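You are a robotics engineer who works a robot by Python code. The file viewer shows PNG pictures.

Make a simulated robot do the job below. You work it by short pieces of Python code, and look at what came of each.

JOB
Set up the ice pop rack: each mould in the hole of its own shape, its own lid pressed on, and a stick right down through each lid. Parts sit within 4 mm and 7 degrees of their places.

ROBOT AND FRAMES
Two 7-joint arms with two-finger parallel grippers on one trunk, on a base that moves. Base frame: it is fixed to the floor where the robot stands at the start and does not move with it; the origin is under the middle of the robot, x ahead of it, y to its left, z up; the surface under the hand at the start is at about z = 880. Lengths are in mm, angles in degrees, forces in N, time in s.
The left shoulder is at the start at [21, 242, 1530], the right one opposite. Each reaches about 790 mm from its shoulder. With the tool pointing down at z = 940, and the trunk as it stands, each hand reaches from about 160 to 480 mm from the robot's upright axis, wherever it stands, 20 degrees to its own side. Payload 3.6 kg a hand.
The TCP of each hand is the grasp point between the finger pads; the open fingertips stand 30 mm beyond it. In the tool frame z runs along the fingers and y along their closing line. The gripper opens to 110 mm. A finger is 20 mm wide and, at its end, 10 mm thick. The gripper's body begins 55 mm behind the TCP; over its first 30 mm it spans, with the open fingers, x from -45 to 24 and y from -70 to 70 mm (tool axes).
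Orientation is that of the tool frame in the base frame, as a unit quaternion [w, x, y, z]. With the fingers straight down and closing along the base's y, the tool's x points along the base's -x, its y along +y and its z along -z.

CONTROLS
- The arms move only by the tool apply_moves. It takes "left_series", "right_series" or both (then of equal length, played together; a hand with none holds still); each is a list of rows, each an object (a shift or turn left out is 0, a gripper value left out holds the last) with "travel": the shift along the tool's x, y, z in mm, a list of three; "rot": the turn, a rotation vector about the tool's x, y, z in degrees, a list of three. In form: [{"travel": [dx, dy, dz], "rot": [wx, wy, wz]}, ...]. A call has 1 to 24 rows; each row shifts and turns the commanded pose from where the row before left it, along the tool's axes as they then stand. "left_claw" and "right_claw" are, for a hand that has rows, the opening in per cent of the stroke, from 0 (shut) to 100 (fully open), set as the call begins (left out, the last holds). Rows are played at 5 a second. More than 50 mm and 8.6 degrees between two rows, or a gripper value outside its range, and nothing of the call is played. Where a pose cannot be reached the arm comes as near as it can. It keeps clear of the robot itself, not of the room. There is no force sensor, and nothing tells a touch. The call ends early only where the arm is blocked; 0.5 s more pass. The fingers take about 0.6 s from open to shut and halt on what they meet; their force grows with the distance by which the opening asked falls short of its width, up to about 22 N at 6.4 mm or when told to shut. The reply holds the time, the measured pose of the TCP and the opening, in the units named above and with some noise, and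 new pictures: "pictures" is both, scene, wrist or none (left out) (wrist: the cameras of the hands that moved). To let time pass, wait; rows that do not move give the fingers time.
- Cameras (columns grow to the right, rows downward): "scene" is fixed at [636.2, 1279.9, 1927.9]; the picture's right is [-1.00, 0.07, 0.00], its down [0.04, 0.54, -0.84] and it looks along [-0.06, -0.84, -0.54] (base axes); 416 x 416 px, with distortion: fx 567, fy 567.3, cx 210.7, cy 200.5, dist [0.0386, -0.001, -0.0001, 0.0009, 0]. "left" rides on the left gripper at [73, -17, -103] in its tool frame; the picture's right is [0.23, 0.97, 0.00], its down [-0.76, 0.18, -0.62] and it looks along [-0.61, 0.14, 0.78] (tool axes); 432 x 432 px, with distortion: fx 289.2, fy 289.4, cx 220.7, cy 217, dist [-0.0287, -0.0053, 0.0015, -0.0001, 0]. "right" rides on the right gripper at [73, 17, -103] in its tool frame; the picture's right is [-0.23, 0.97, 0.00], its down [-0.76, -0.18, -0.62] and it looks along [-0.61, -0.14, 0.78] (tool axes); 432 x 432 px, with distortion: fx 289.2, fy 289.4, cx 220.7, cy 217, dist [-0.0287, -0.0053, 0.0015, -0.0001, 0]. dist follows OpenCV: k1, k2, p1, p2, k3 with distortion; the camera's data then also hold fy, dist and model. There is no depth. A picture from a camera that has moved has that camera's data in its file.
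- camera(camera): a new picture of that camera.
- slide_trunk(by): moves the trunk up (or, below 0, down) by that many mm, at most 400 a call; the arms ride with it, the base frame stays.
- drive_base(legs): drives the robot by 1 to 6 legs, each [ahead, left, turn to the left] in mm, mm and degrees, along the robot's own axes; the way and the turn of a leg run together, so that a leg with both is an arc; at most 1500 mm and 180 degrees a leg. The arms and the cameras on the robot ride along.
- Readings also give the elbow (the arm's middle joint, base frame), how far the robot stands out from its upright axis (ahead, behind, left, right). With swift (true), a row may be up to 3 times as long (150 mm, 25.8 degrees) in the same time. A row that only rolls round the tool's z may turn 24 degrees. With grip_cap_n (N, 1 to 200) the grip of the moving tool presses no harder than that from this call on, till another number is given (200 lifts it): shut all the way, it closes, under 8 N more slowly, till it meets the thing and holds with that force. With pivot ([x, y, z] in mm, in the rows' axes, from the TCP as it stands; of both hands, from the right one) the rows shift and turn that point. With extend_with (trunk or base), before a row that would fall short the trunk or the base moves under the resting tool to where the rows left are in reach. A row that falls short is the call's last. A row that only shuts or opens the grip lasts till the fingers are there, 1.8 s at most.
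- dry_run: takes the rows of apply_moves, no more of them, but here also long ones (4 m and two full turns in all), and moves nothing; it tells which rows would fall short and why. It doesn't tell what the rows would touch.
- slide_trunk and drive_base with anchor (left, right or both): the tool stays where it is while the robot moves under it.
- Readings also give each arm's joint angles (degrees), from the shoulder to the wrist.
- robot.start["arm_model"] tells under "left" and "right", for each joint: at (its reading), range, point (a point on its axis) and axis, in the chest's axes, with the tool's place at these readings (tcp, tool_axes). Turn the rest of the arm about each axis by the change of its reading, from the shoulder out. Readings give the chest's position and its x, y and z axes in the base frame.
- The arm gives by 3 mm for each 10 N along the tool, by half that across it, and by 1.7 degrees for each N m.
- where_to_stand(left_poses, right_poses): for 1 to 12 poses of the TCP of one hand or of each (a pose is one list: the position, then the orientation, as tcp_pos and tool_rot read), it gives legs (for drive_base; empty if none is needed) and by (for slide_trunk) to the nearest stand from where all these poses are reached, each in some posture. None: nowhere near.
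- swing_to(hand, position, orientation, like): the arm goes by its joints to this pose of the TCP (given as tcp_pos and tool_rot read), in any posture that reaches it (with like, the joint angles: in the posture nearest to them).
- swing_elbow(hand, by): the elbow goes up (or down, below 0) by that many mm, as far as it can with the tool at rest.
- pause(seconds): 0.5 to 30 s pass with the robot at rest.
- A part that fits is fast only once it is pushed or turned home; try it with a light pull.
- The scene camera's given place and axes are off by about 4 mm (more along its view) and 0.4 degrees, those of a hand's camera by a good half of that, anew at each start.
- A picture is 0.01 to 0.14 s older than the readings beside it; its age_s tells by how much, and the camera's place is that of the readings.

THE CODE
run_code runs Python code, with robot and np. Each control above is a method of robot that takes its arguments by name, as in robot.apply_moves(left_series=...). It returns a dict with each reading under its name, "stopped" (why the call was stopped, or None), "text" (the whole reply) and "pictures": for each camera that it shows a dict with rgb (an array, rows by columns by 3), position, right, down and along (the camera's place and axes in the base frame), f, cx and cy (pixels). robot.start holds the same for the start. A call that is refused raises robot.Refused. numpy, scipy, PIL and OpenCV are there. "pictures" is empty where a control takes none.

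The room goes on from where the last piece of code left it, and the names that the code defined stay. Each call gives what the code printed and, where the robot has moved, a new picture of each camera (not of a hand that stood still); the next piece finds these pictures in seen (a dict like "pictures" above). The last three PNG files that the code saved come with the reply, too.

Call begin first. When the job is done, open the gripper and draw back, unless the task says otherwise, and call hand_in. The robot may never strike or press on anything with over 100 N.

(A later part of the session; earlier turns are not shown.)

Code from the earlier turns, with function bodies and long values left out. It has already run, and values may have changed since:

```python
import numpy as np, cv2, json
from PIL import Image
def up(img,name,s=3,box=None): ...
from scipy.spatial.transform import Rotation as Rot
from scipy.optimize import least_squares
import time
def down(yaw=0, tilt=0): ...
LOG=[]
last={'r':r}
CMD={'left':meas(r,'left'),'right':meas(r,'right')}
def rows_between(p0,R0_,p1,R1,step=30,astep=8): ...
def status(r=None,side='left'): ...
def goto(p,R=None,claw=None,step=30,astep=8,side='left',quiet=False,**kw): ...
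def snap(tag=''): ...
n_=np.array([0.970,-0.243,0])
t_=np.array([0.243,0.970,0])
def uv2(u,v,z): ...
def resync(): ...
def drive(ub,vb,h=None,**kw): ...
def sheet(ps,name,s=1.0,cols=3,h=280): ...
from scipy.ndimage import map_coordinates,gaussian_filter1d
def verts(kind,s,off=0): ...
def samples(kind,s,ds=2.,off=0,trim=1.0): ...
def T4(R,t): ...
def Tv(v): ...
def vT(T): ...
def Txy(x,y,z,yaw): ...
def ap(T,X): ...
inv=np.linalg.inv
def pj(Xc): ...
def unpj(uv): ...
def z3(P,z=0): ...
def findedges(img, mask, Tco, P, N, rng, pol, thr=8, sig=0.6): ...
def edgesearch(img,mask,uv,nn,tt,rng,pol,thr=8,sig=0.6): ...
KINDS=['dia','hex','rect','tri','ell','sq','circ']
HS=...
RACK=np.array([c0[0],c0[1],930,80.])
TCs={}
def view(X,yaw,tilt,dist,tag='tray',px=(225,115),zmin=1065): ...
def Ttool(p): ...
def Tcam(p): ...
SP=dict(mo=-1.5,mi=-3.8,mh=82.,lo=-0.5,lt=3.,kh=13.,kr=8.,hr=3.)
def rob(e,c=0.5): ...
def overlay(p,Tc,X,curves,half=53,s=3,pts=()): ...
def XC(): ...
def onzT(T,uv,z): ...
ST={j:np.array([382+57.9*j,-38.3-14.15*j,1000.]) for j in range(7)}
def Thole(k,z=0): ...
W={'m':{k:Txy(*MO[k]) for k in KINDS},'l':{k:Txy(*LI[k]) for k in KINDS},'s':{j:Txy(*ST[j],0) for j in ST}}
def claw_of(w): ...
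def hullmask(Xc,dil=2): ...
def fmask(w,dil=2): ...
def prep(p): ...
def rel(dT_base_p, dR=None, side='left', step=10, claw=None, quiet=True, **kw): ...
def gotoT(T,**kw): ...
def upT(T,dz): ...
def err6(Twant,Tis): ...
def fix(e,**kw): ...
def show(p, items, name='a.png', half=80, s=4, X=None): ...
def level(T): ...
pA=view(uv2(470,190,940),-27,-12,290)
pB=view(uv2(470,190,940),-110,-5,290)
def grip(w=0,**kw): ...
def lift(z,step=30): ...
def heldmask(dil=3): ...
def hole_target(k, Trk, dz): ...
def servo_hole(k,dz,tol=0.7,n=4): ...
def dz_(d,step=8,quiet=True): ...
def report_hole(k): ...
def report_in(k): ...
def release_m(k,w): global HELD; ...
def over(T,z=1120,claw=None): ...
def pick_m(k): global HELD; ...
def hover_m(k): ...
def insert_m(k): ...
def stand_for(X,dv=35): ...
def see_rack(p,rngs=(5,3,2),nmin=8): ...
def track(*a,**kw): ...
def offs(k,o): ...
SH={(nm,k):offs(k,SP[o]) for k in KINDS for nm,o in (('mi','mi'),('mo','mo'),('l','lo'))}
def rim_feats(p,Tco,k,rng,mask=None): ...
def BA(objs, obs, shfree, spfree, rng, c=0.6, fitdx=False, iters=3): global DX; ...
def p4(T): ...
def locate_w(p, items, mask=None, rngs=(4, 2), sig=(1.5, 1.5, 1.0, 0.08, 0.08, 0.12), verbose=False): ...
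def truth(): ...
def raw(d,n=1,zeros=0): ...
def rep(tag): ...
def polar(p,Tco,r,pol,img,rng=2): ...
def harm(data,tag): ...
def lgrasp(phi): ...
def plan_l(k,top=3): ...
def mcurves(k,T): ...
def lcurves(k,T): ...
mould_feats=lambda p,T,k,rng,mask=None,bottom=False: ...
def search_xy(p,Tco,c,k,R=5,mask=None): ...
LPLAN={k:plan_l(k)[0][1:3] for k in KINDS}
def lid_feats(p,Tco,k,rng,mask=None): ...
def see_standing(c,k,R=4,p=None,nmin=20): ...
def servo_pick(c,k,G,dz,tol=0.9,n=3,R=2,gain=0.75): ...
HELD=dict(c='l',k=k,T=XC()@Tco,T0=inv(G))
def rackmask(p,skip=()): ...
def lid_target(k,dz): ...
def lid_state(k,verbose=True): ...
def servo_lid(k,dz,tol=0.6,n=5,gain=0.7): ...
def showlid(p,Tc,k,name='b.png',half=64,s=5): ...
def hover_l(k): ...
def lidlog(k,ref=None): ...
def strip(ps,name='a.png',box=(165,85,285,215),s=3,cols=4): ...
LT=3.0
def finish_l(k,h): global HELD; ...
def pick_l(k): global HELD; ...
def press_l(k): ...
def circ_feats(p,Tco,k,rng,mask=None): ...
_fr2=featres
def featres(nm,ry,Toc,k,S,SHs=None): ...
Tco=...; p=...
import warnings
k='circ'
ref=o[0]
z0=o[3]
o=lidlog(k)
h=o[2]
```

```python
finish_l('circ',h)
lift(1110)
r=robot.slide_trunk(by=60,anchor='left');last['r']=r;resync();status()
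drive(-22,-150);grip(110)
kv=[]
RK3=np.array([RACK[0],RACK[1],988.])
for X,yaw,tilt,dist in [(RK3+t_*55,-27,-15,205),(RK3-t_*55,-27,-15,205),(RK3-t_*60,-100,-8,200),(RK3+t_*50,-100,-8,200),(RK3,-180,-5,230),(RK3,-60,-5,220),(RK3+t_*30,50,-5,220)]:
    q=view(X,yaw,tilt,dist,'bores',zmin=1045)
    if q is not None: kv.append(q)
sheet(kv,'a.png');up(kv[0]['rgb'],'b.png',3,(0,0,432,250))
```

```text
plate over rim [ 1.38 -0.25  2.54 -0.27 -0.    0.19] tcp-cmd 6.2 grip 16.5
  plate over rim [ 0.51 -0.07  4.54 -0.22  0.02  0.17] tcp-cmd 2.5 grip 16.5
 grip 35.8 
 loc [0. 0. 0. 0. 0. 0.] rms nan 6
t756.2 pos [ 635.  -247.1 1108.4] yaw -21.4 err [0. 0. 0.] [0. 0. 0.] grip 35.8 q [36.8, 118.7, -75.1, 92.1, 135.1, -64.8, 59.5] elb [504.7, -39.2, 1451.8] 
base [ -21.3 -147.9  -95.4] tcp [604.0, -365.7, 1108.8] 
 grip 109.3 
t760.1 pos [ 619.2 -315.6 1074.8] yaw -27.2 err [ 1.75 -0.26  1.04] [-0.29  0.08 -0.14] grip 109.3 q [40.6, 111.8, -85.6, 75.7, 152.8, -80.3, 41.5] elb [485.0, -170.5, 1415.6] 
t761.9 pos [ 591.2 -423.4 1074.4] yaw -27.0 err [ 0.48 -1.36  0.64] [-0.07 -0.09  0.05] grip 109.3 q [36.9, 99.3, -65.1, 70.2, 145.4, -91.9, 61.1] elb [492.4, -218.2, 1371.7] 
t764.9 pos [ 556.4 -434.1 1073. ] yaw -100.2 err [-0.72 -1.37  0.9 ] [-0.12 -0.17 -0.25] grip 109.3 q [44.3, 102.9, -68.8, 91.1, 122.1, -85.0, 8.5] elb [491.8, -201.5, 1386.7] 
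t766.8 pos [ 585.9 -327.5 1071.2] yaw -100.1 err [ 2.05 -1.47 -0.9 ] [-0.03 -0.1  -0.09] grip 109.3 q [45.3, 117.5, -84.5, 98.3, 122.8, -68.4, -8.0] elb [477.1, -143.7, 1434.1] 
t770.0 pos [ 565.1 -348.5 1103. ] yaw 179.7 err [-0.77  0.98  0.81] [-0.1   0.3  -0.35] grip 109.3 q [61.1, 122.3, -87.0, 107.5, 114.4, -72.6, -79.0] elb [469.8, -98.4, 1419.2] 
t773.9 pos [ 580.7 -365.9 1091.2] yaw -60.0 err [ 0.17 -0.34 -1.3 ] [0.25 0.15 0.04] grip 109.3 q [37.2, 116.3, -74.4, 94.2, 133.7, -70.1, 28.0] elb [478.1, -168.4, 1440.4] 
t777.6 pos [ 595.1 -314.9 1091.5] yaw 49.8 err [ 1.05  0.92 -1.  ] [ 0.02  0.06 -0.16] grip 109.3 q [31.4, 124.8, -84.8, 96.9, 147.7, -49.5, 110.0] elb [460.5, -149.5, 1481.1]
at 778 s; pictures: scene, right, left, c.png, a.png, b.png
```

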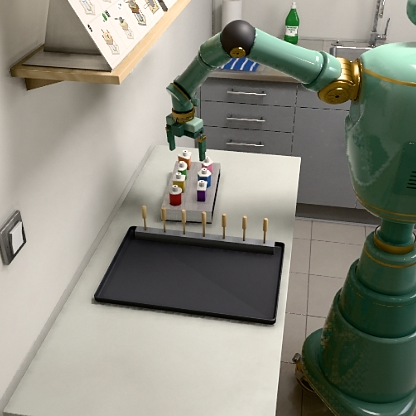

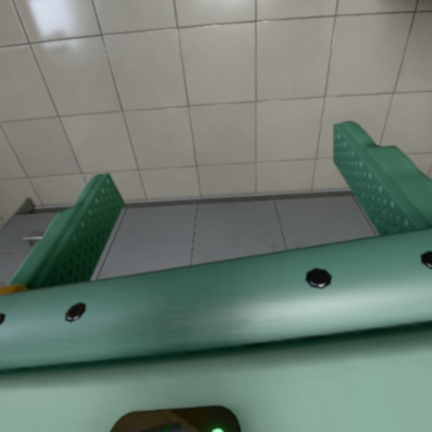

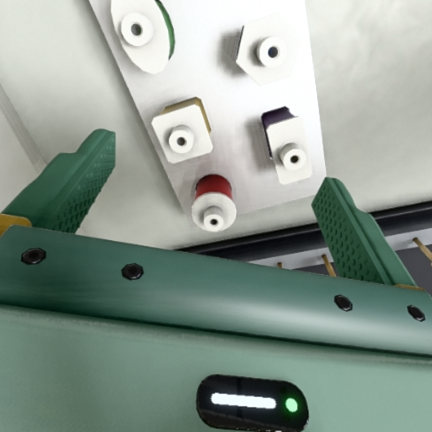

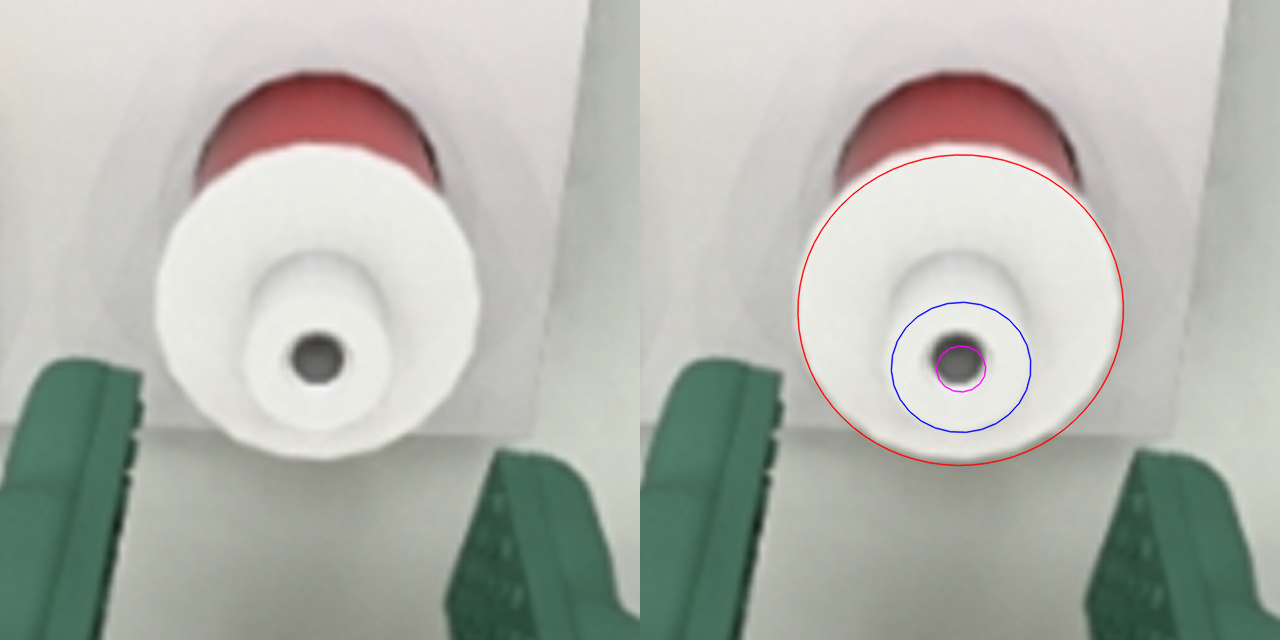

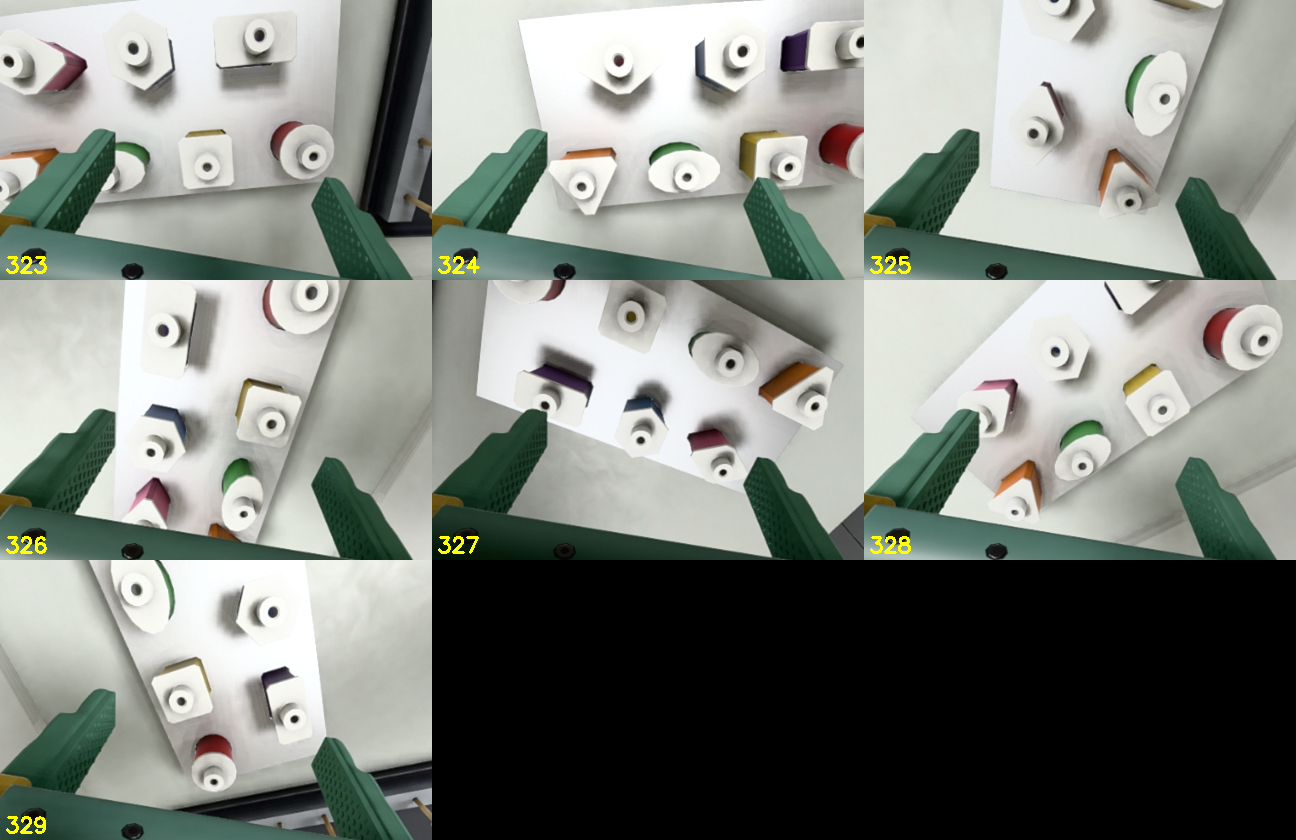

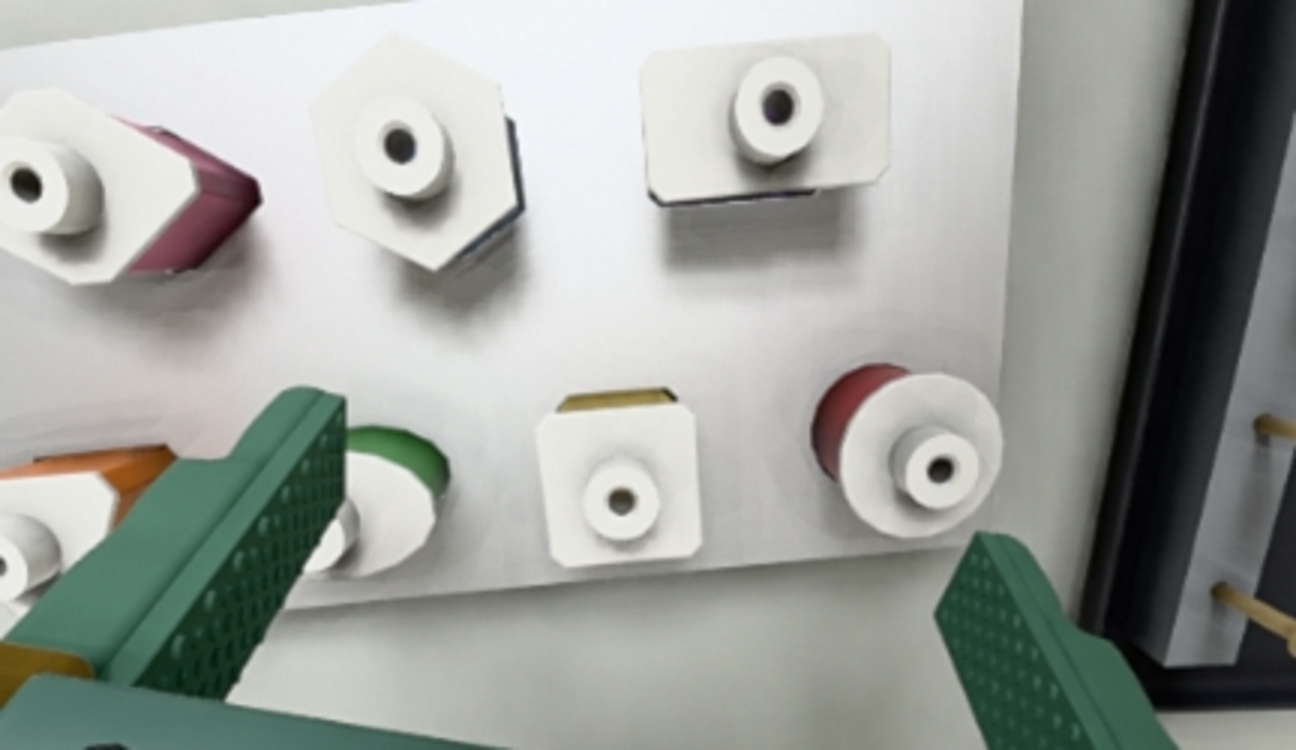

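```python
BORE={k:W['l'][k][:3,3]+[0,0,14.] for k in KINDS};BR=3.2
def bore_px(p,Tc,X,mask=None,R=3.0):
    # returns the ray (camera frame, z=1) through the bore's centre, or None
    prep(p);mask=p['mask'] if mask is None else mask;img=p['g'];Ti=inv(Tc);P,N=samples('circ',[BR],0.8);best=(-1e9,)
    uv0=pj(ap(Ti,[X]))[0]
    if uv0.min()<8 or uv0.max()>424: return None
    for dx in np.arange(-R,R+.01,0.5):
        for dy in np.arange(-R,R+.01,0.5):
            a,b=[pj(ap(Ti,z3(P+N*o)+X+[dx,dy,0])) for o in(-0.8,0.8)]
            ok=map_coordinates(mask,[a[:,1],a[:,0]],order=0,cval=1)==0
            s=np.clip(map_coordinates(img,[b[:,1],b[:,0]],order=1)-map_coordinates(img,[a[:,1],a[:,0]],order=1),-30,70)[ok].sum()
            if s>best[0]: best=(s,dx,dy)
    c=X+[best[1],best[2],0]
    for rng in(2,1.5):
        uv,ok,n=findedges(img,mask,Ti@Txy(*c,0),z3(P),z3(N),rng,1,8,0.4)
        if ok.sum()<11: return None
        xy=onzT(Tc,uv[ok],X[2])[:,:2]
        o=least_squares(lambda v:np.r_[np.linalg.norm(xy-v[:2],axis=1)-v[2],(v[2]-BR)*2],np.r_[c[:2],BR],loss='soft_l1',f_scale=0.15);c=np.r_[o.x[:2],X[2]]
    return dict(X=c,r=o.x[2],rms=np.sqrt((o.fun**2).mean()),n=int(ok.sum()),uv=pj(ap(Ti,[c]))[0])
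ob={}
for q in kv:
    for k in KINDS:
        b=bore_px(q,Tcam(q),BORE[k])
        if b and b['rms']<0.3 and b['n']>=20: ob[q['id'],k]=b
ids=[q['id'] for q in kv];G={i:Tcam(LOG[i]) for i in ids}
def f(x):
    X=x[:21].reshape(7,3);vs=x[21:].reshape(-1,6);r=[(vs/[.5,.5,.5,.05,.05,.05]).ravel()]
    for (i,k),b in ob.items(): r.append((pj(ap(inv(G[i]@Tv(vs[ids.index(i)])),X[[KINDS.index(k)]]))[0]-b['uv'])/0.25)
    return np.concatenate(r)
o=least_squares(f,np.r_[np.ravel([BORE[k] for k in KINDS]),np.zeros(6*len(ids))],loss='soft_l1')
print('rms px',np.sqrt((o.fun[6*len(ids):]**2).mean())*.25,'radius',np.mean([b['r'] for b in ob.values()]))
for j,k in enumerate(KINDS): BORE[k]=o.x[3*j:3*j+3];print(k,BORE[k],'vs hole',ap(inv(Thole(k)),[BORE[k]])[0],sum(kk==k for _,kk in ob))
goto(uv2(600,-100,1130),down(-40));drive(-22,120)
sv=[]
SM=np.mean([ST[3],ST[4],ST[5]],0)-[0,0,40]
for X,yaw,tilt,dist in [(SM,-104,15,215),(SM+n_*80,-104,0,220),(SM,-30,-10,240),(SM,60,10,220)]:
    q=view(X,yaw,tilt,dist,'sticks',zmin=1040)
    if q is not None: sv.append(q)
sheet(sv,'a.png',1.5,2);up(sv[0]['rgb'],'b.png',3,(0,0,432,250))
```

```text
rms px 0.07978360924120752 radius 3.1754826469154924
dia [ 524.69 -423.75  989.5 ] vs hole [-0.98 -0.99 61.11] 3
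hex [ 538.47 -346.25  989.8 ] vs hole [ 0.22 -1.19 61.4 ] 6
rect [ 550.87 -268.65  990.2 ] vs hole [ 1.28 -0.2  61.8 ] 3
tri [ 596.95 -474.32  989.5 ] vs hole [-1.16 -0.51 61.1 ] 4
ell [ 610.49 -397.52  989.59] vs hole [ 0.84 -1.4  61.19] 6
sq [ 622.88 -322.08  989.85] vs hole [-0.28 -0.72 61.46] 6
circ [ 635.39 -245.2   990.33] vs hole [ 0.03  0.17 61.93] 4
t781.0 pos [ 558.5 -244.2 1130.5] yaw -40.1 err [ 0.8 -1.4  0.5] [ 0.11 -0.04 -0.13] grip 109.3 q [55.4, 139.7, -92.1, 113.1, 126.0, -65.1, 40.1] elb [420.7, -43.1, 1473.9] 
base [-20.1 118.5 -95. ] tcp [623.0, 20.0, 1129.7] 
t786.2 pos [ 615.9  -74.2 1057.2] yaw -103.6 err [-0.57 -0.11 -1.25] [ 0.01 -0.07  0.41] grip 109.3 q [82.2, 128.4, -107.3, 106.5, 114.9, -60.2, -20.4] elb [517.1, 209.7, 1368.6] 
t787.9 pos [ 685.5 -120.2 1065.1] yaw -103.8 err [-2.19 -2.9  -0.13] [-0.32  0.04  0.19] grip 109.3 q [75.1, 110.2, -97.8, 84.0, 121.5, -78.6, -15.1] elb [553.9, 113.4, 1364.4] 
t790.9 pos [ 628.5 -110.8 1082.7] yaw -29.9 err [ 0.68 -2.54  0.02] [ 0.13 -0.18  0.1 ] grip 109.3 q [60.4, 111.9, -87.2, 92.0, 132.9, -83.4, 63.8] elb [551.8, 110.9, 1397.2] 
t794.1 pos [ 608.6 -111.9 1064.9] yaw 60.3 err [-0.03 -3.01  0.63] [ 0.07 -0.3   0.21] grip 109.3 q [38.4, 113.3, -74.1, 105.3, 114.7, -70.6, 169.4] elb [546.9, 84.8, 1425.0]
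at 795 s; pictures: scene, right, left, a.png, b.png
```

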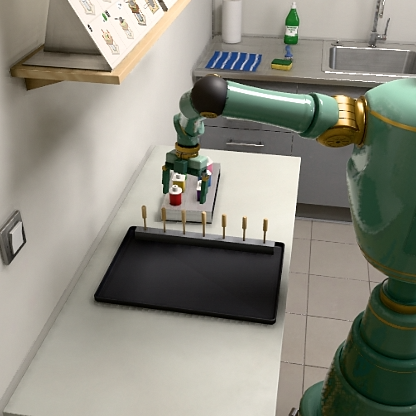

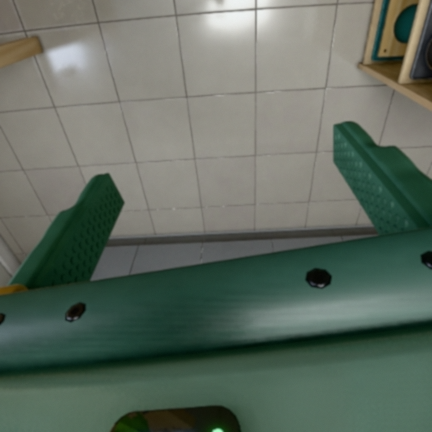

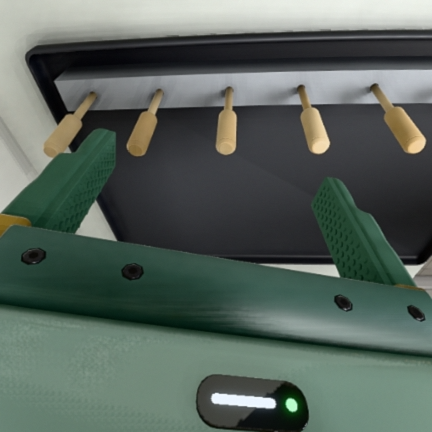

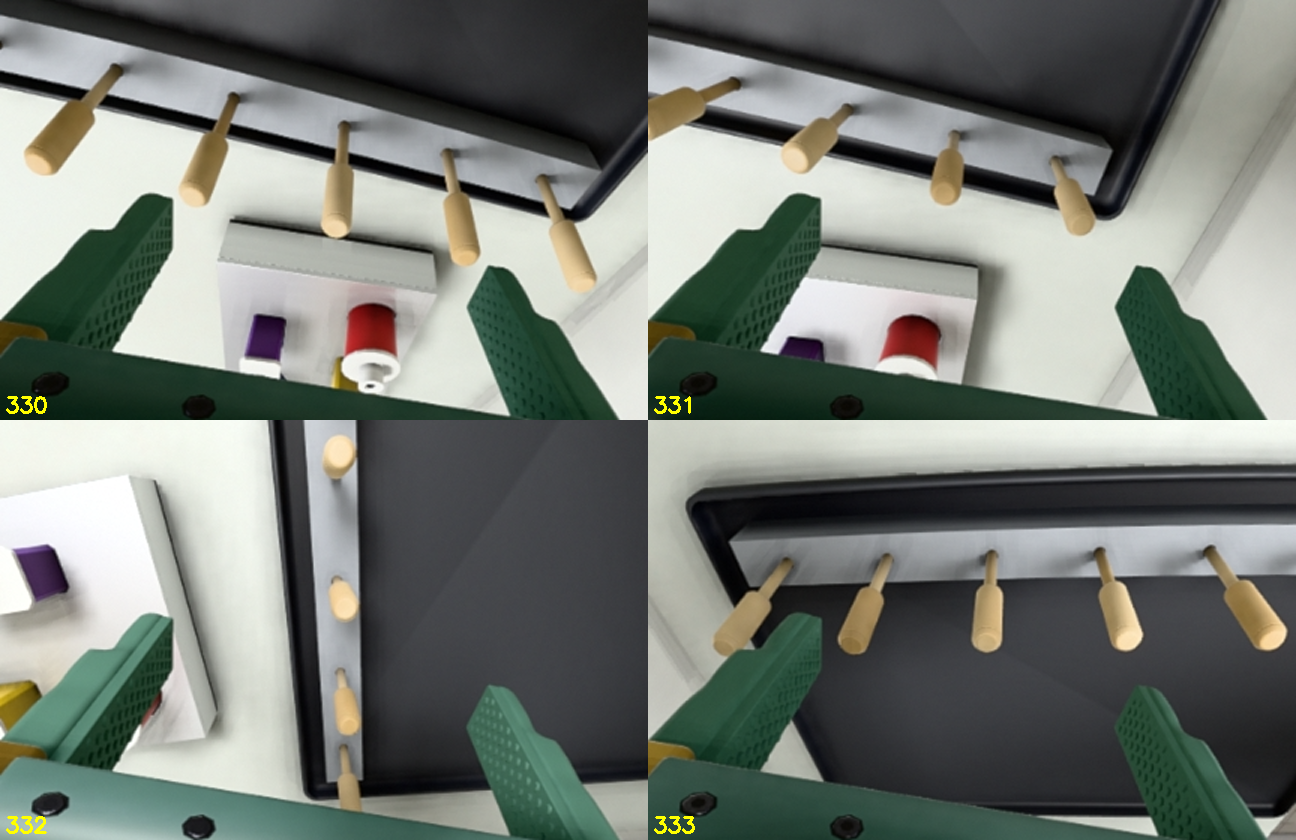

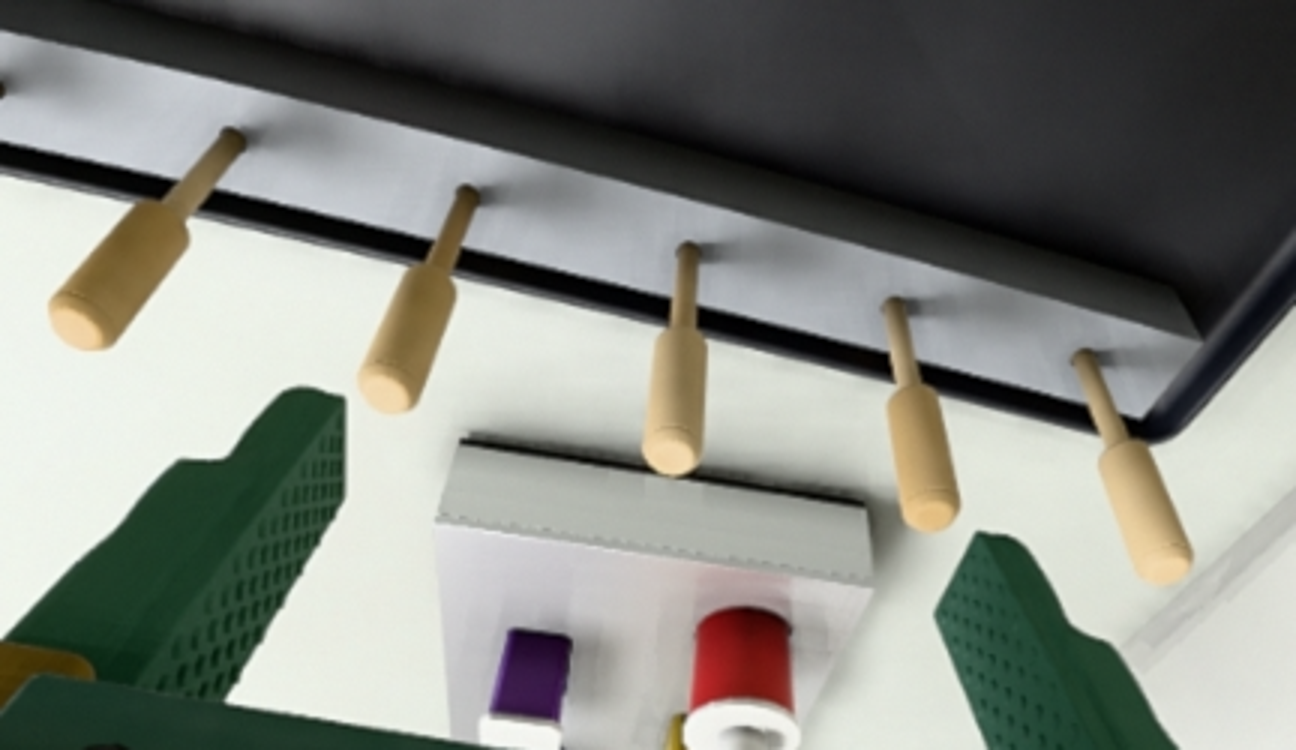

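```python
SK_=dict(rh=6.2,rs=2.6,hl=42.,f=2.5,L=108.,vis=74.)
def axdist(ry,Toc):
    o=Toc[:3,3];r=ry@Toc[:3,:3].T;h=np.linalg.norm(r[:,:2],axis=1);d=np.abs(o[0]*r[:,1]-o[1]*r[:,0])/h;t=-(r[:,:2]@o[:2])/h**2;return d,t
def ringdist(ry,Toc,r0,z):
    o=Toc[:3,3];r=ry@Toc[:3,:3].T;r=r/np.linalg.norm(r,axis=1)[:,None];a=np.linspace(0,2*np.pi,180,endpoint=False)
    C=np.c_[r0*np.cos(a),r0*np.sin(a),np.full(180,z)]-o;return np.linalg.norm(np.cross(r[:,None,:],C[None]),axis=2).min(1),np.linalg.norm(C[0])
def wood(p):
    if 'wd' not in p: prep(p);p['wd']=np.clip(p['f3'][...,0]-p['f3'][...,2],0,200)
    return p['wd']
def stick_feats(p,Tco,k,rng,mask=None,vis=None,top=True):
    img=wood(p);mask=p['mask'] if mask is None else mask;out=[];S=SK_;c=inv(Tco)[:3,3];D=np.linalg.norm(c[:2]);a0=np.arctan2(c[1],c[0]);vis=vis or S['vis']
    if D<25: return out
    for nm,r,s0,s1 in(('hs',S['rh'],5,S['hl']-5),('ss',S['rs'],S['hl']+4+S['rh']*(c[2]+S['hl'])/D,vis)):
        if s1<s0+3: continue
        s=np.arange(s0,s1,2.);da=np.arccos(r/D);E=[]
        for a in(a0-da,a0+da):
            d=np.array([np.cos(a),np.sin(a),0]);P=d*r+np.outer(-s,[0,0,1]);uv=pj(ap(Tco,P))
            e,ok,n=edgesearch(img,mask,uv,pj(ap(Tco,P+0.3*d))-uv,pj(ap(Tco,P+[0,0,.3]))-uv,rng,-1,3,0.5);E.append(e[ok])
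        E=np.vstack(E)
        if len(E)>3: out.append((nm,unpj(E),E))
    if top:
        a=a0+np.pi+np.radians(np.arange(-60,61,15));d=np.c_[np.cos(a),np.sin(a),0*a];C=d*(S['rh']-S['f'])+[0,0,-S['f']]
        v=C-c;v/=np.linalg.norm(v,axis=1)[:,None];tg=np.cross([0,0,1.],d);n=np.cross(v,tg);n/=np.linalg.norm(n,axis=1)[:,None];n*=np.sign((n*d).sum(1))[:,None]
        P=C+n*S['f'];uv=pj(ap(Tco,P));e,ok,_=edgesearch(img,mask,uv,pj(ap(Tco,P+.3*n))-uv,pj(ap(Tco,P+.3*tg))-uv,rng+1,-1,3,0.5)
        if ok.sum()>2: out.append(('ht',unpj(e[ok]),e[ok]))
    return out
_fr3=featres
def featres(nm,ry,Toc,k,S,SHs=None,K=None):
    K=K or SK_
    if nm in('hs','ss'): d,t=axdist(ry,Toc);return (d-K['rh' if nm=='hs' else 'rs'])*289/np.abs(t)
    if nm=='ht': d,t=ringdist(ry,Toc,K['rh']-K['f'],-K['f']);return (d-K['f'])*289/t
    return _fr3(nm,ry,Toc,k,S,SHs)
def scurves(T):
    S=SK_;return [(ap(T,z3(verts('circ',[r]),-s)),col) for r,s,col in((S['rh']-S['f'],0,(255,0,0)),(S['rh'],S['f'],(255,0,0)),(S['rh'],S['hl'],(0,0,255)),(S['rs'],S['vis'],(0,255,0)),(S['rs'],S['L'],(255,0,255)))]
def search_stick(p,Tco,R=5,mask=None):
    img=cv2.GaussianBlur(wood(p),(0,0),1.);c=inv(Tco)[:3,3];t=np.array([-c[1],c[0],0]);t/=np.linalg.norm(t);best=(-1e9,0);s=np.arange(6,36,2.)
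    for d in np.arange(-R,R+.1,0.5):
        I=[map_coordinates(img,pj(ap(Tco,np.outer(-s,[0,0,1])+t*(d+o))).T[::-1],order=1).mean() for o in(-7.5,-5,5,7.5)];sc=I[1]+I[2]-I[0]-I[3]
        if sc>best[0]: best=(sc,d)
    return Tco@T4(np.eye(3),t*best[1])
SPO={j:np.array([ST[j][0],ST[j][1],992.,0,0]) for j in range(7)}
def Tst(x): return Tv(np.r_[x,0])
sids=[q['id'] for q in sv]+[41,42,43,45,46,47,49,pA['id'],pB['id']]
for i in sids: TCs[i]=Tcam(LOG[i])
def fit_sticks(rng,first=False):
    F={}
    for i in sids:
        for j in range(7):
            T=inv(TCs[i])@Tst(SPO[j]);uv=pj(ap(T,[[0,0,-20]]))[0]
            if uv.min()<0 or uv.max()>431: continue
            if first: T=search_stick(prep(LOG[i]),T)
            F[i,j]=stick_feats(LOG[i],T,None,rng)
    G={i:Tcam(LOG[i]) for i in sids};fr=['rh','rs']
    x0=np.r_[np.ravel([SPO[j] for j in range(7)]),[SK_[a] for a in fr],np.ravel([vT(inv(G[i])@TCs[i]) for i in sids])]
    def f(x):
        K=dict(SK_);K.update(zip(fr,x[35:37]));vs=x[37:].reshape(-1,6);X=x[:35].reshape(7,5);r=[(vs/[.6,.6,.6,.06,.06,.06]).ravel(),X[:,3:].ravel()/2,(X[:,2]-X[:,2].mean())/0.3]
        Ti=[inv(Tst(a)) for a in X];Tc={i:G[i]@Tv(v) for i,v in zip(sids,vs)}
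        for (i,j),fs in F.items():
            for nm,ry,_ in fs: r.append(rob(featres(nm,ry,Ti[j]@Tc[i],None,SP,None,K),max(.5,rng/3)))
        return np.concatenate(r)
    o=least_squares(f,x0,max_nfev=6,x_scale='jac',diff_step=None);x=o.x
    for j in range(7): SPO[j]=x[5*j:5*j+5]
    SK_.update(zip(fr,x[35:37]))
    for i,v in zip(sids,x[37:].reshape(-1,6)): TCs[i]=G[i]@Tv(v)
    print('rms',np.sqrt((o.fun**2).mean()),SK_)
t0=time.time();fit_sticks(4,True);fit_sticks(3);fit_sticks(2)
for j in range(7): print(j,SPO[j],ap(Tst(SPO[j]),[[0,0,-95]])[0])
i=sv[0]['id'];ov=[overlay(LOG[i],TCs[i],ap(Tst(SPO[j]),[[0,0,-40]])[0],scurves(Tst(SPO[j])),53,4) for j in(3,4,5)]
Image.fromarray(np.hstack(ov)).save('a.png');print(time.time()-t0)
```

```text
rms 0.42966232594035764 {'rh': np.float64(6.4032766778631185), 'rs': np.float64(2.725571319713749), 'hl': 42.0, 'f': 2.5, 'L': 108.0, 'vis': 74.0}
rms 0.4003445437090614 {'rh': np.float64(6.428799947104076), 'rs': np.float64(2.799195433392899), 'hl': 42.0, 'f': 2.5, 'L': 108.0, 'vis': 74.0}
rms 0.38296186624336664 {'rh': np.float64(6.419539534943063), 'rs': np.float64(2.796632335134376), 'hl': 42.0, 'f': 2.5, 'L': 108.0, 'vis': 74.0}
0 [381.13 -36.47 996.81  -0.26  -0.05] [381.21 -36.9  901.81]
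1 [439.1  -51.4  996.78  -0.34  -0.1 ] [439.27 -51.97 901.78]
2 [497.11 -66.32 996.76  -0.12  -0.13] [497.33 -66.52 901.76]
3 [555.4  -81.07 996.66  -0.21   0.01] [555.39 -81.42 901.66]
4 [613.6  -95.91 996.83  -0.11   0.07] [613.48 -96.08 901.83]
5 [ 671.78 -110.61  996.66   -0.08   -0.01] [ 671.8  -110.75  901.66]
6 [ 729.91 -125.44  996.9    -0.02    0.06] [ 729.82 -125.48  901.9 ]
25.765352725982666
at 795 s; pictures: a.png
```

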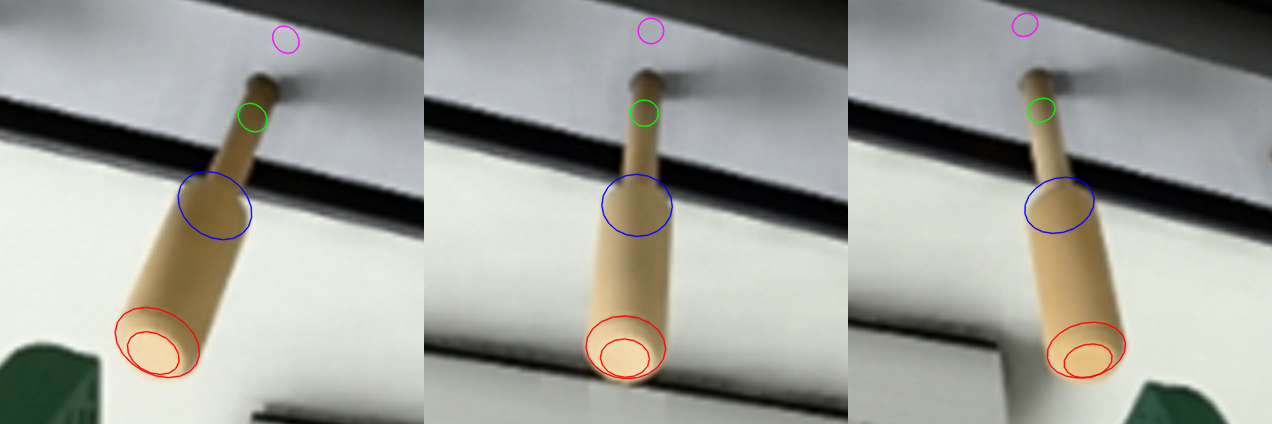

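```python
SK_.update(hl=40.,L=112.,vis=80.,rs=2.75)
for j in range(7): W['s'][j]=Txy(*SPO[j][:3],0)
def cloud(c,k):
    if c=='m': return np.vstack([z3(samples(k,HS[k],2,0.7-2.5*h/83,0.01)[0],-h) for h in np.arange(0,84,4)])
    if c=='l': return np.vstack([z3(samples(k,HS[k],2,2.3,0.01)[0],0)]+[z3(samples('circ',[9.],2)[0],h) for h in (0,5,10,15)])
    if c=='s': return np.vstack([z3(samples('circ',[6.5 if h<42 else 3.],2)[0],-h) for h in np.arange(0,113,4)])
SYAW=-60
def sgrasp(): return T4(down(SYAW),[0,0,-1.])
def see_stick(j,first=False):
    p=snap('stick');prep(p);Tc=Tcam(p);T0=inv(Tc)@W['s'][j]
    if first: T0=search_stick(p,T0,4)
    Tco,i=track(p,T0,'s',j,[1.5,1.5,0.4,0.15,0.15,0.01],(3,2),mask=fmask(p['grip'],1),feats=stick_feats);Tw=Tc@Tco
    print(' stick',j,'shift',err6(Tw,W['s'][j])[:5],'rms %.2f'%i['rms'],i['n'])
    if not(sum(i['n'].values())>=25 and i['rms']<0.55):
        show(p,[('s',j,Tco)]);raise RuntimeError('bad fit')
    return p,Tco,Txy(*Tw[:3,3],0)
def nudge(e,dip=1.5):
    # small corrections go by a short rise, as tiny rows alone do not move the arm
    if np.linalg.norm(e[:3])>2: return fix(e)
    p0,R=CMD['left'];R1=Rot.from_rotvec(np.radians(e[3:])).as_matrix()@R
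    rows=rows_between(p0,R,p0+e[:3]+[0,0,dip],R1)+[{'travel':[0,0,0]}]+rows_between(p0+[0,0,dip],R1,p0,R1)
    last['r']=robot.apply_moves(left_series=rows)
def servo_stick(j,dz,tol,n=3,first=False):
    for it in range(n+1):
        p,Tco,Tw=see_stick(j,first and it==0);e=err6(upT(Tw@sgrasp(),dz),Ttool(p));print('  pick err',e)
        if (np.abs(e[:2]).max()<tol and abs(e[2])<1.5 and np.abs(e[3:]).max()<0.6) or it==n: break
        nudge(e*0.7)
    return p,Tco
goto(uv2(600,60,1140),down(SYAW))
r=robot.slide_trunk(by=65,anchor='left');last['r']=r;resync();status()
j=4;Tg=W['s'][j]@sgrasp();stand_for(Tg[:3,3]);over(Tg,1110,claw_of(36));gotoT(upT(Tg,50))
p,Tco=servo_stick(j,50,1.5,2,True);show(p,[('s',j,Tco)],X=ap(Tco,[[0,0,-35]])[0],half=64,s=5);
```

```text
t798.1 pos [ 596.2  -89.2 1138.3] yaw -60.0 err [-0.38 -1.6  -1.7 ] [-0.06 -0.1  -0.  ] grip 109.3 q [64.5, 125.5, -81.8, 112.4, 123.5, -83.3, 45.4] elb [527.1, 176.5, 1420.2] 
t799.7 pos [ 595.8  -89.5 1138.1] yaw -59.8 err [0. 0. 0.] [0. 0. 0.] grip 109.3 q [66.7, 119.5, -93.3, 109.9, 113.8, -73.8, 45.0] elb [538.9, 163.6, 1460.8] 
t800.6 pos [ 612.8  -96.7 1111.8] yaw -59.7 err [-0.8  -0.79  1.8 ] [-0.04  0.16  0.25] grip 35.6 q [67.0, 115.3, -97.8, 103.6, 112.8, -69.1, 40.8] elb [548.5, 144.2, 1449.8] 
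t801.6 pos [ 611.5  -96.5 1046.6] yaw -59.7 err [-2.1  -0.59  0.77] [0.06 0.1  0.25] grip 35.6 q [65.8, 108.1, -107.7, 98.1, 107.8, -55.5, 37.4] elb [554.0, 112.6, 1433.7] 
 stick 4 shift [-0.63 -0.42  0.14 -0.02  0.05] rms 0.23 {'hs': 30, 'ss': 20, 'ht': 9}
  pick err [ 0.81 -0.29 -1.17 -0.01 -0.06 -0.14]
at 802 s; pictures: scene, right, left, a.png
```

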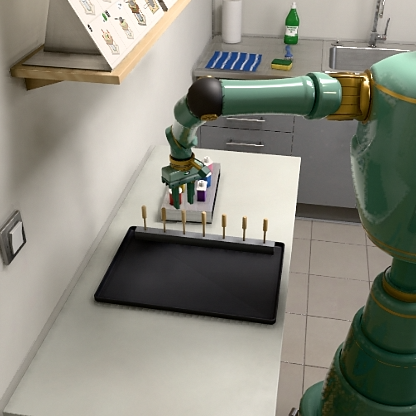

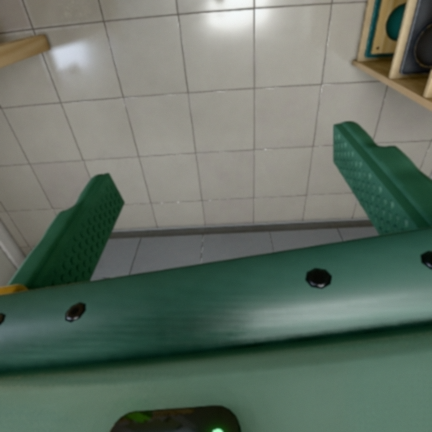

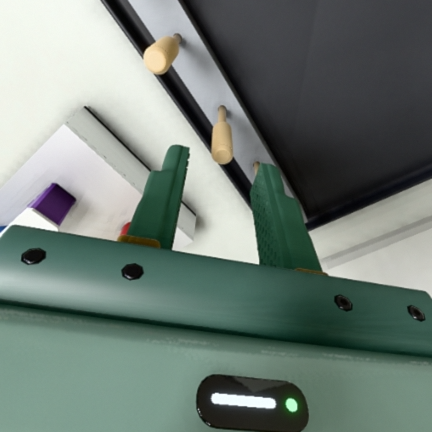

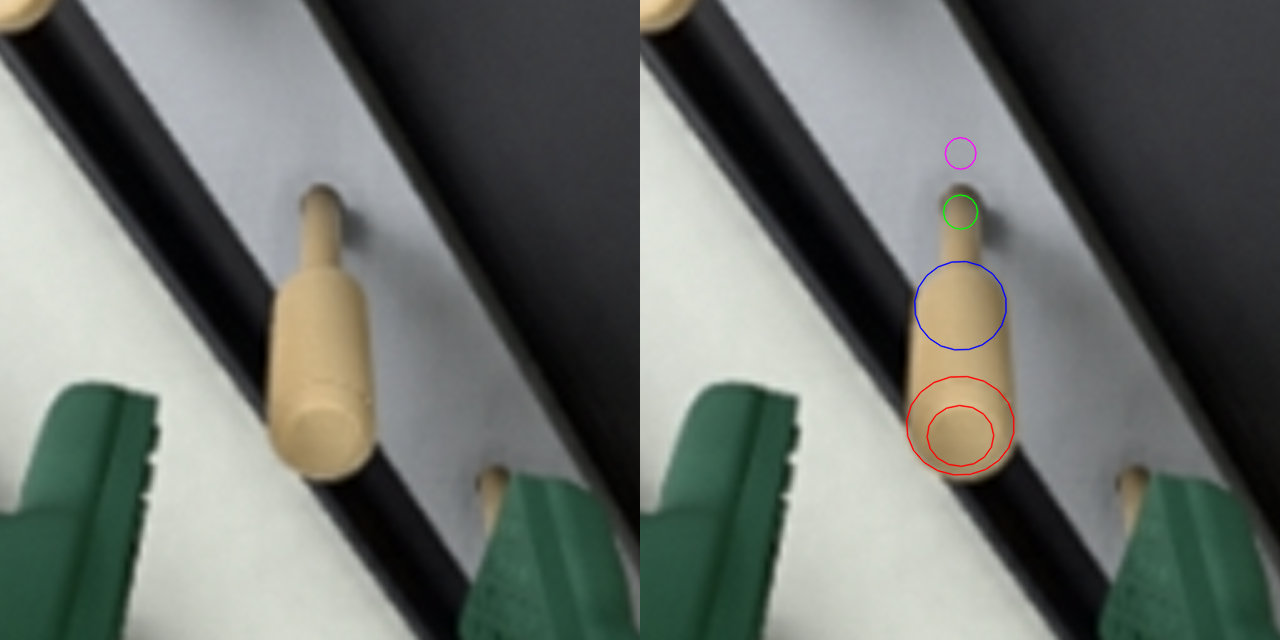

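```python
gotoT(upT(Tg,8),step=14,quiet=True);servo_stick(j,8,1.0,1)
gotoT(Tg,step=4);p0,Tco=servo_stick(j,0,0.6,4)
grip(0);T=XC()@Tco;HELD=dict(c='s',k=j,T=T,T0=inv(sgrasp()));print('before',vT(inv(HELD['T0'])@T));del W['s'][j]
p1=snap('s');dz_(16,4);p2=snap('s');dz_(26,5);p3=snap('s');dz_(45,15);p4_=snap('s');print(p4_['grip'])
strip([p0,p1,p2,p3,p4_],box=(190,85,252,245),s=4,cols=5)
show(p4_,[('s',j,Tco)],X=ap(Tco,[[0,0,-45]])[0],half=80,s=4,name='b.png');
```

```text
stick 4 shift [ 0.47  0.24 -0.06 -0.12  0.13] rms 0.27 {'hs': 30, 'ss': 24, 'ht': 9}
  pick err [-0.96 -1.1  -2.42  0.01 -0.08 -0.13]
 stick 4 shift [-0.16  0.47 -0.04 -0.07  0.09] rms 0.21 {'hs': 30, 'ss': 24, 'ht': 9}
  pick err [ 0.18  0.44 -1.93 -0.11 -0.07  0.35]
t806.0 pos [613.2 -96.  995.5] yaw -60.3 err [-0.4  -0.09 -0.33] [ 0.16  0.04 -0.26] grip 35.6 q [63.7, 100.4, -115.3, 91.4, 107.5, -43.9, 32.8] elb [561.9, 76.0, 1411.2] 
 stick 4 shift [-0.22  0.28 -0.13 -0.1   0.12] rms 0.27 {'hs': 30, 'ss': 24, 'ht': 9}
  pick err [ 0.79  0.06  0.1  -0.07 -0.11  0.28]
 stick 4 shift [ 0.32 -0.76 -0.   -0.09  0.11] rms 0.24 {'hs': 30, 'ss': 24, 'ht': 9}
  pick err [-0.22  0.32 -0.72 -0.07  0.02 -0.04]
 grip 12.0 
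before [-0.22  0.32 -0.72 -0.16  0.13 -0.04]
12.0
at 814 s; pictures: scene, left, a.png, b.png
```

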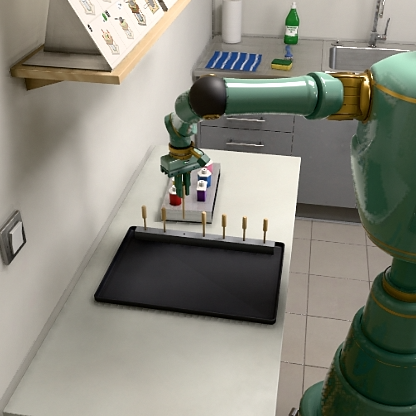

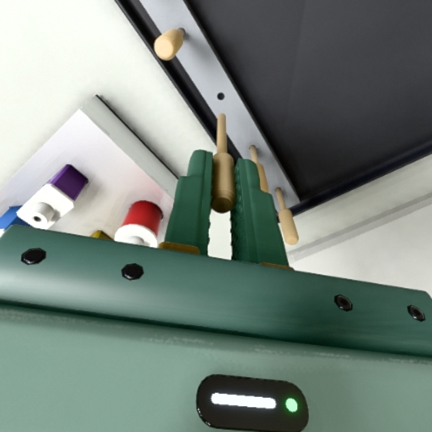

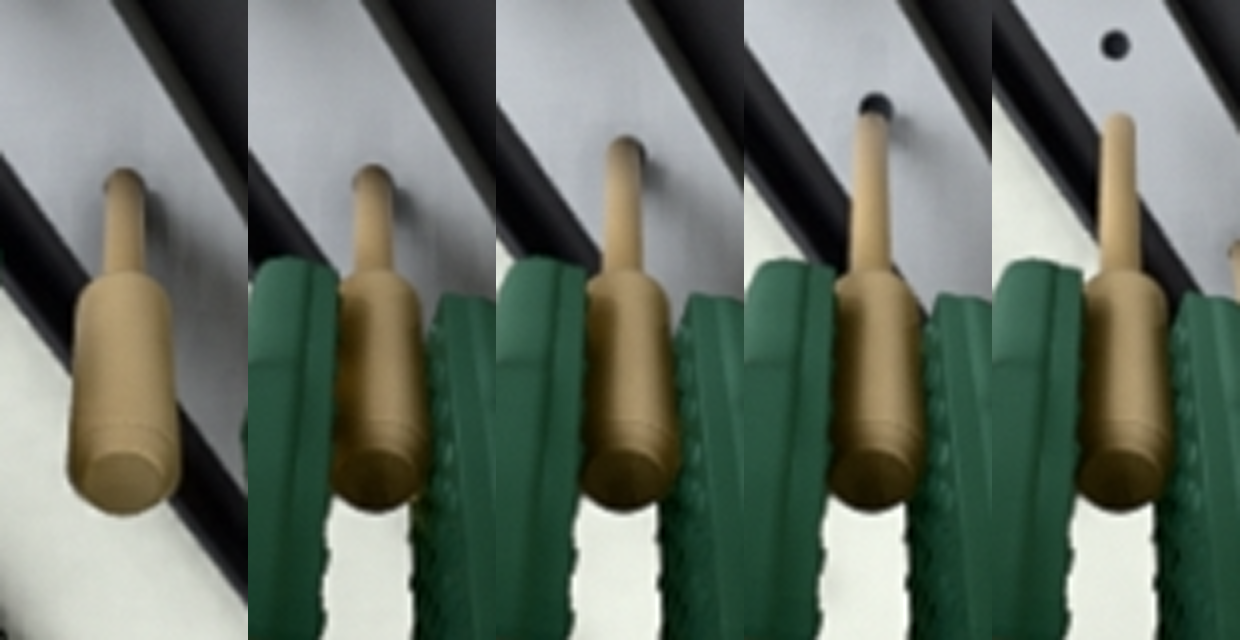

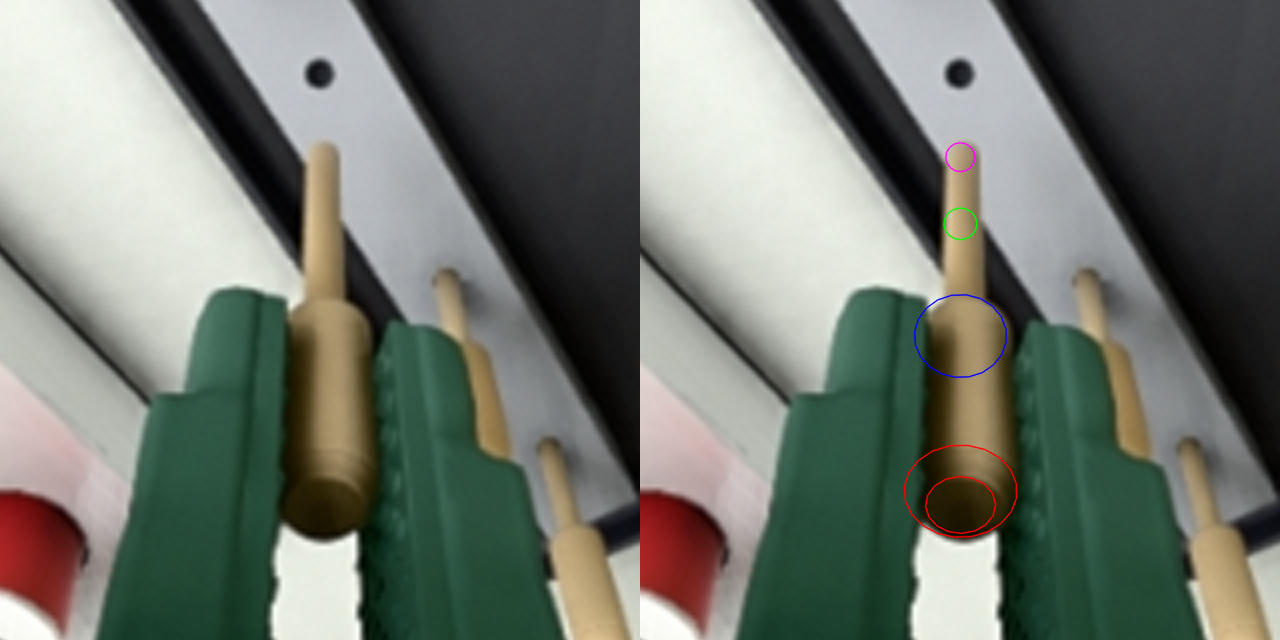

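```python
SK_.update(L=113.,ft=1.3)
def held_feats(p,Tco,k,rng,mask=None):
    out=stick_feats(p,Tco,k,rng,mask,vis=SK_['L']-8);S=SK_;c=inv(Tco)[:3,3];a=np.arctan2(c[1],c[0])+np.radians(np.arange(-60,61,15))
    d=np.c_[np.cos(a),np.sin(a),0*a];C=d*(S['rs']-S['ft'])+[0,0,-S['L']+S['ft']]
    v=C-c;v/=np.linalg.norm(v,axis=1)[:,None];tg=np.cross([0,0,1.],d);n=np.cross(v,tg);n/=np.linalg.norm(n,axis=1)[:,None];n*=np.sign((n*d).sum(1))[:,None]
    P=C+n*S['ft'];uv=pj(ap(Tco,P));e,ok,_=edgesearch(wood(p),mask,uv,pj(ap(Tco,P+.3*n))-uv,pj(ap(Tco,P+.3*tg))-uv,rng+1,-1,3,0.5)
    if ok.sum()>2: out.append(('tp',unpj(e[ok]),e[ok]))
    return out
_fr4=featres
def featres(nm,ry,Toc,k,S,SHs=None,K=None):
    if nm=='tp': K=SK_;d,t=ringdist(ry,Toc,K['rs']-K['ft'],-K['L']+K['ft']);return (d-K['ft'])*289/t
    return _fr4(nm,ry,Toc,k,S,SHs,K)
def tipof(T): return ap(T,[[0,0,-SK_['L']]])[0]
def see_hs(p=None,update=True):
    p=p or snap('hs');prep(p)
    Tco,i=track(p,inv(XC())@HELD['T'],'s',0,[1,1,0.25,1.5,1.5,0.01],(3,2),mask=fmask(p['grip'],0),feats=held_feats);T=XC()@Tco
    print(' held stick: top',T[:3,3],'tip',tipof(T),'rms %.2f'%i['rms'],i['n'],p['grip'])
    assert i['rms']<0.55 and 'tp' in i['n']
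    if update: HELD['T']=T
    return p,Tco
def stick_tool(k,dz):
    # tool pose with the held stick upright and its tip dz over the bore
    T=HELD['T'];R0_=down(SYAW);a=R0_@T[:3,2];ax=np.cross(a,[0,0,1.]);R=Rot.from_rotvec(ax).as_matrix()@R0_
    return T4(R,BORE[k]+[0,0,dz]-R@tipof(T))
def see_bore(k,R=2.0):
    p=snap('bore');prep(p);Tc=Tcam(p);mk=p['mask']|hullmask(ap(inv(XC())@HELD['T'],np.vstack([z3(verts('circ',[SK_['rs']]),-s) for s in(40,SK_['L']-0.7)])),1)
    b=bore_px(p,Tc,BORE[k],mk,R)
    return p,Tc,b
def servo_bore(k,dz,tol,n=4,R=2.0):
    for it in range(n+1):
        p,Tc,b=see_bore(k,R);assert b is not None and b['rms']<0.35,b
        Tt=Tc@inv(XC());Tw=stick_tool(k,dz);Tw[:3,3]+=b['X']-BORE[k];e=err6(Tw,Tt);et=b['X']+[0,0,dz]-tipof(Tt@HELD['T'])
        print('  bore shift',(b['X']-BORE[k])[:2],'r %.2f rms %.2f n %d'%(b['r'],b['rms'],b['n']),'tip err',et,'rot',e[3:5])
        if (np.linalg.norm(et[:2])<tol and abs(et[2])<1.5 and np.abs(e[3:5]).max()<0.6) or it==n: break
        if np.abs(e[3:5]).max()<0.45: e=np.r_[et,0,0,0]
        nudge(e*0.75)
    return p,Tc,b,et
def showbore(p,Tc,b,name='b.png'):
    Ts=inv(XC())@HELD['T'];cs=scurves(Ts)[-1:]+[(ap(inv(Tc),z3(verts('circ',[BR]))+b['X']),(0,255,0))];X=tipof(Ts)
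    Image.fromarray(np.hstack([overlay(p,np.eye(4),X,[],28,9),overlay(p,np.eye(4),X,cs,28,9)])).save(name)
def hover_s(k):
    lift(1165);Tp=stick_tool(k,25);stand_for(Tp[:3,3],50);over(Tp,1165);gotoT(Tp,step=15)
    see_hs(update=False);servo_bore(k,25,1.2,1,4.0)
    dz_(-16,6);o=servo_bore(k,9,0.6);showbore(*o[:3]);return o
see_hs(p4_);o=hover_s('tri')
```

```text
held stick: top [ 1.43  0.22 -0.27] tip [  0.33  -0.12 112.72] rms 0.37 {'ss': 50, 'ht': 4, 'tp': 9} 12.0
base [ -24.5 -271.7  -95.2] tcp [515.3, -478.0, 1162.5] 
t820.9 pos [ 597.1 -474.1 1166. ] yaw -60.0 err [-0.38  1.57  1.  ] [-0.   -0.06 -0.  ] grip 12.0 q [67.3, 114.1, -89.5, 85.3, 125.6, -83.2, 28.3] elb [451.8, -244.3, 1451.7] 
t821.9 pos [ 599.3 -472.1 1126.7] yaw -60.1 err [ 1.82  3.57 -0.51] [-0.12 -0.26 -0.1 ] grip 12.0 q [70.2, 111.5, -97.9, 83.3, 122.6, -75.9, 25.2] elb [455.8, -252.8, 1437.2] 
 held stick: top [ 1.    0.29 -0.3 ] tip [  0.41   0.06 112.7 ] rms 0.11 {'ss': 50, 'ht': 4, 'tp': 9} 12.0
  bore shift [-0.02 -0.75] r 3.19 rms 0.05 n 21 tip err [-1.78 -4.38  0.18] rot [-0.01  0.29]
  bore shift [-0.62 -1.2 ] r 3.09 rms 0.07 n 22 tip err [-0.8  -1.08 -0.34] rot [-0.09  0.2 ]
  bore shift [-0.64 -1.4 ] r 3.22 rms 0.12 n 16 tip err [-0.86  0.56 -1.98] rot [0.05 0.23]
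  bore shift [-0.8  -0.55] r 3.19 rms 0.09 n 14 tip err [-1.36 -0.14  0.06] rot [-0.09  0.29]
Traceback (most recent call last):
  File "code75", line 46, in <module>
    see_hs(p4_);o=hover_s('tri')
                  ~~~~~~~^^^^^^^
  File "code75", line 45, in hover_s
    dz_(-16,6);o=servo_bore(k,9,0.6);showbore(*o[:3]);return o
                 ~~~~~~~~~~^^^^^^^^^
  File "code75", line 32, in servo_bore
    p,Tc,b=see_bore(k,R);assert b is not None and b['rms']<0.35,b
                                ^^^^^^^^^^^^^^^^^^^^^^^^^^^^^^^
AssertionError: None
at 828 s; pictures: scene, right, left
```

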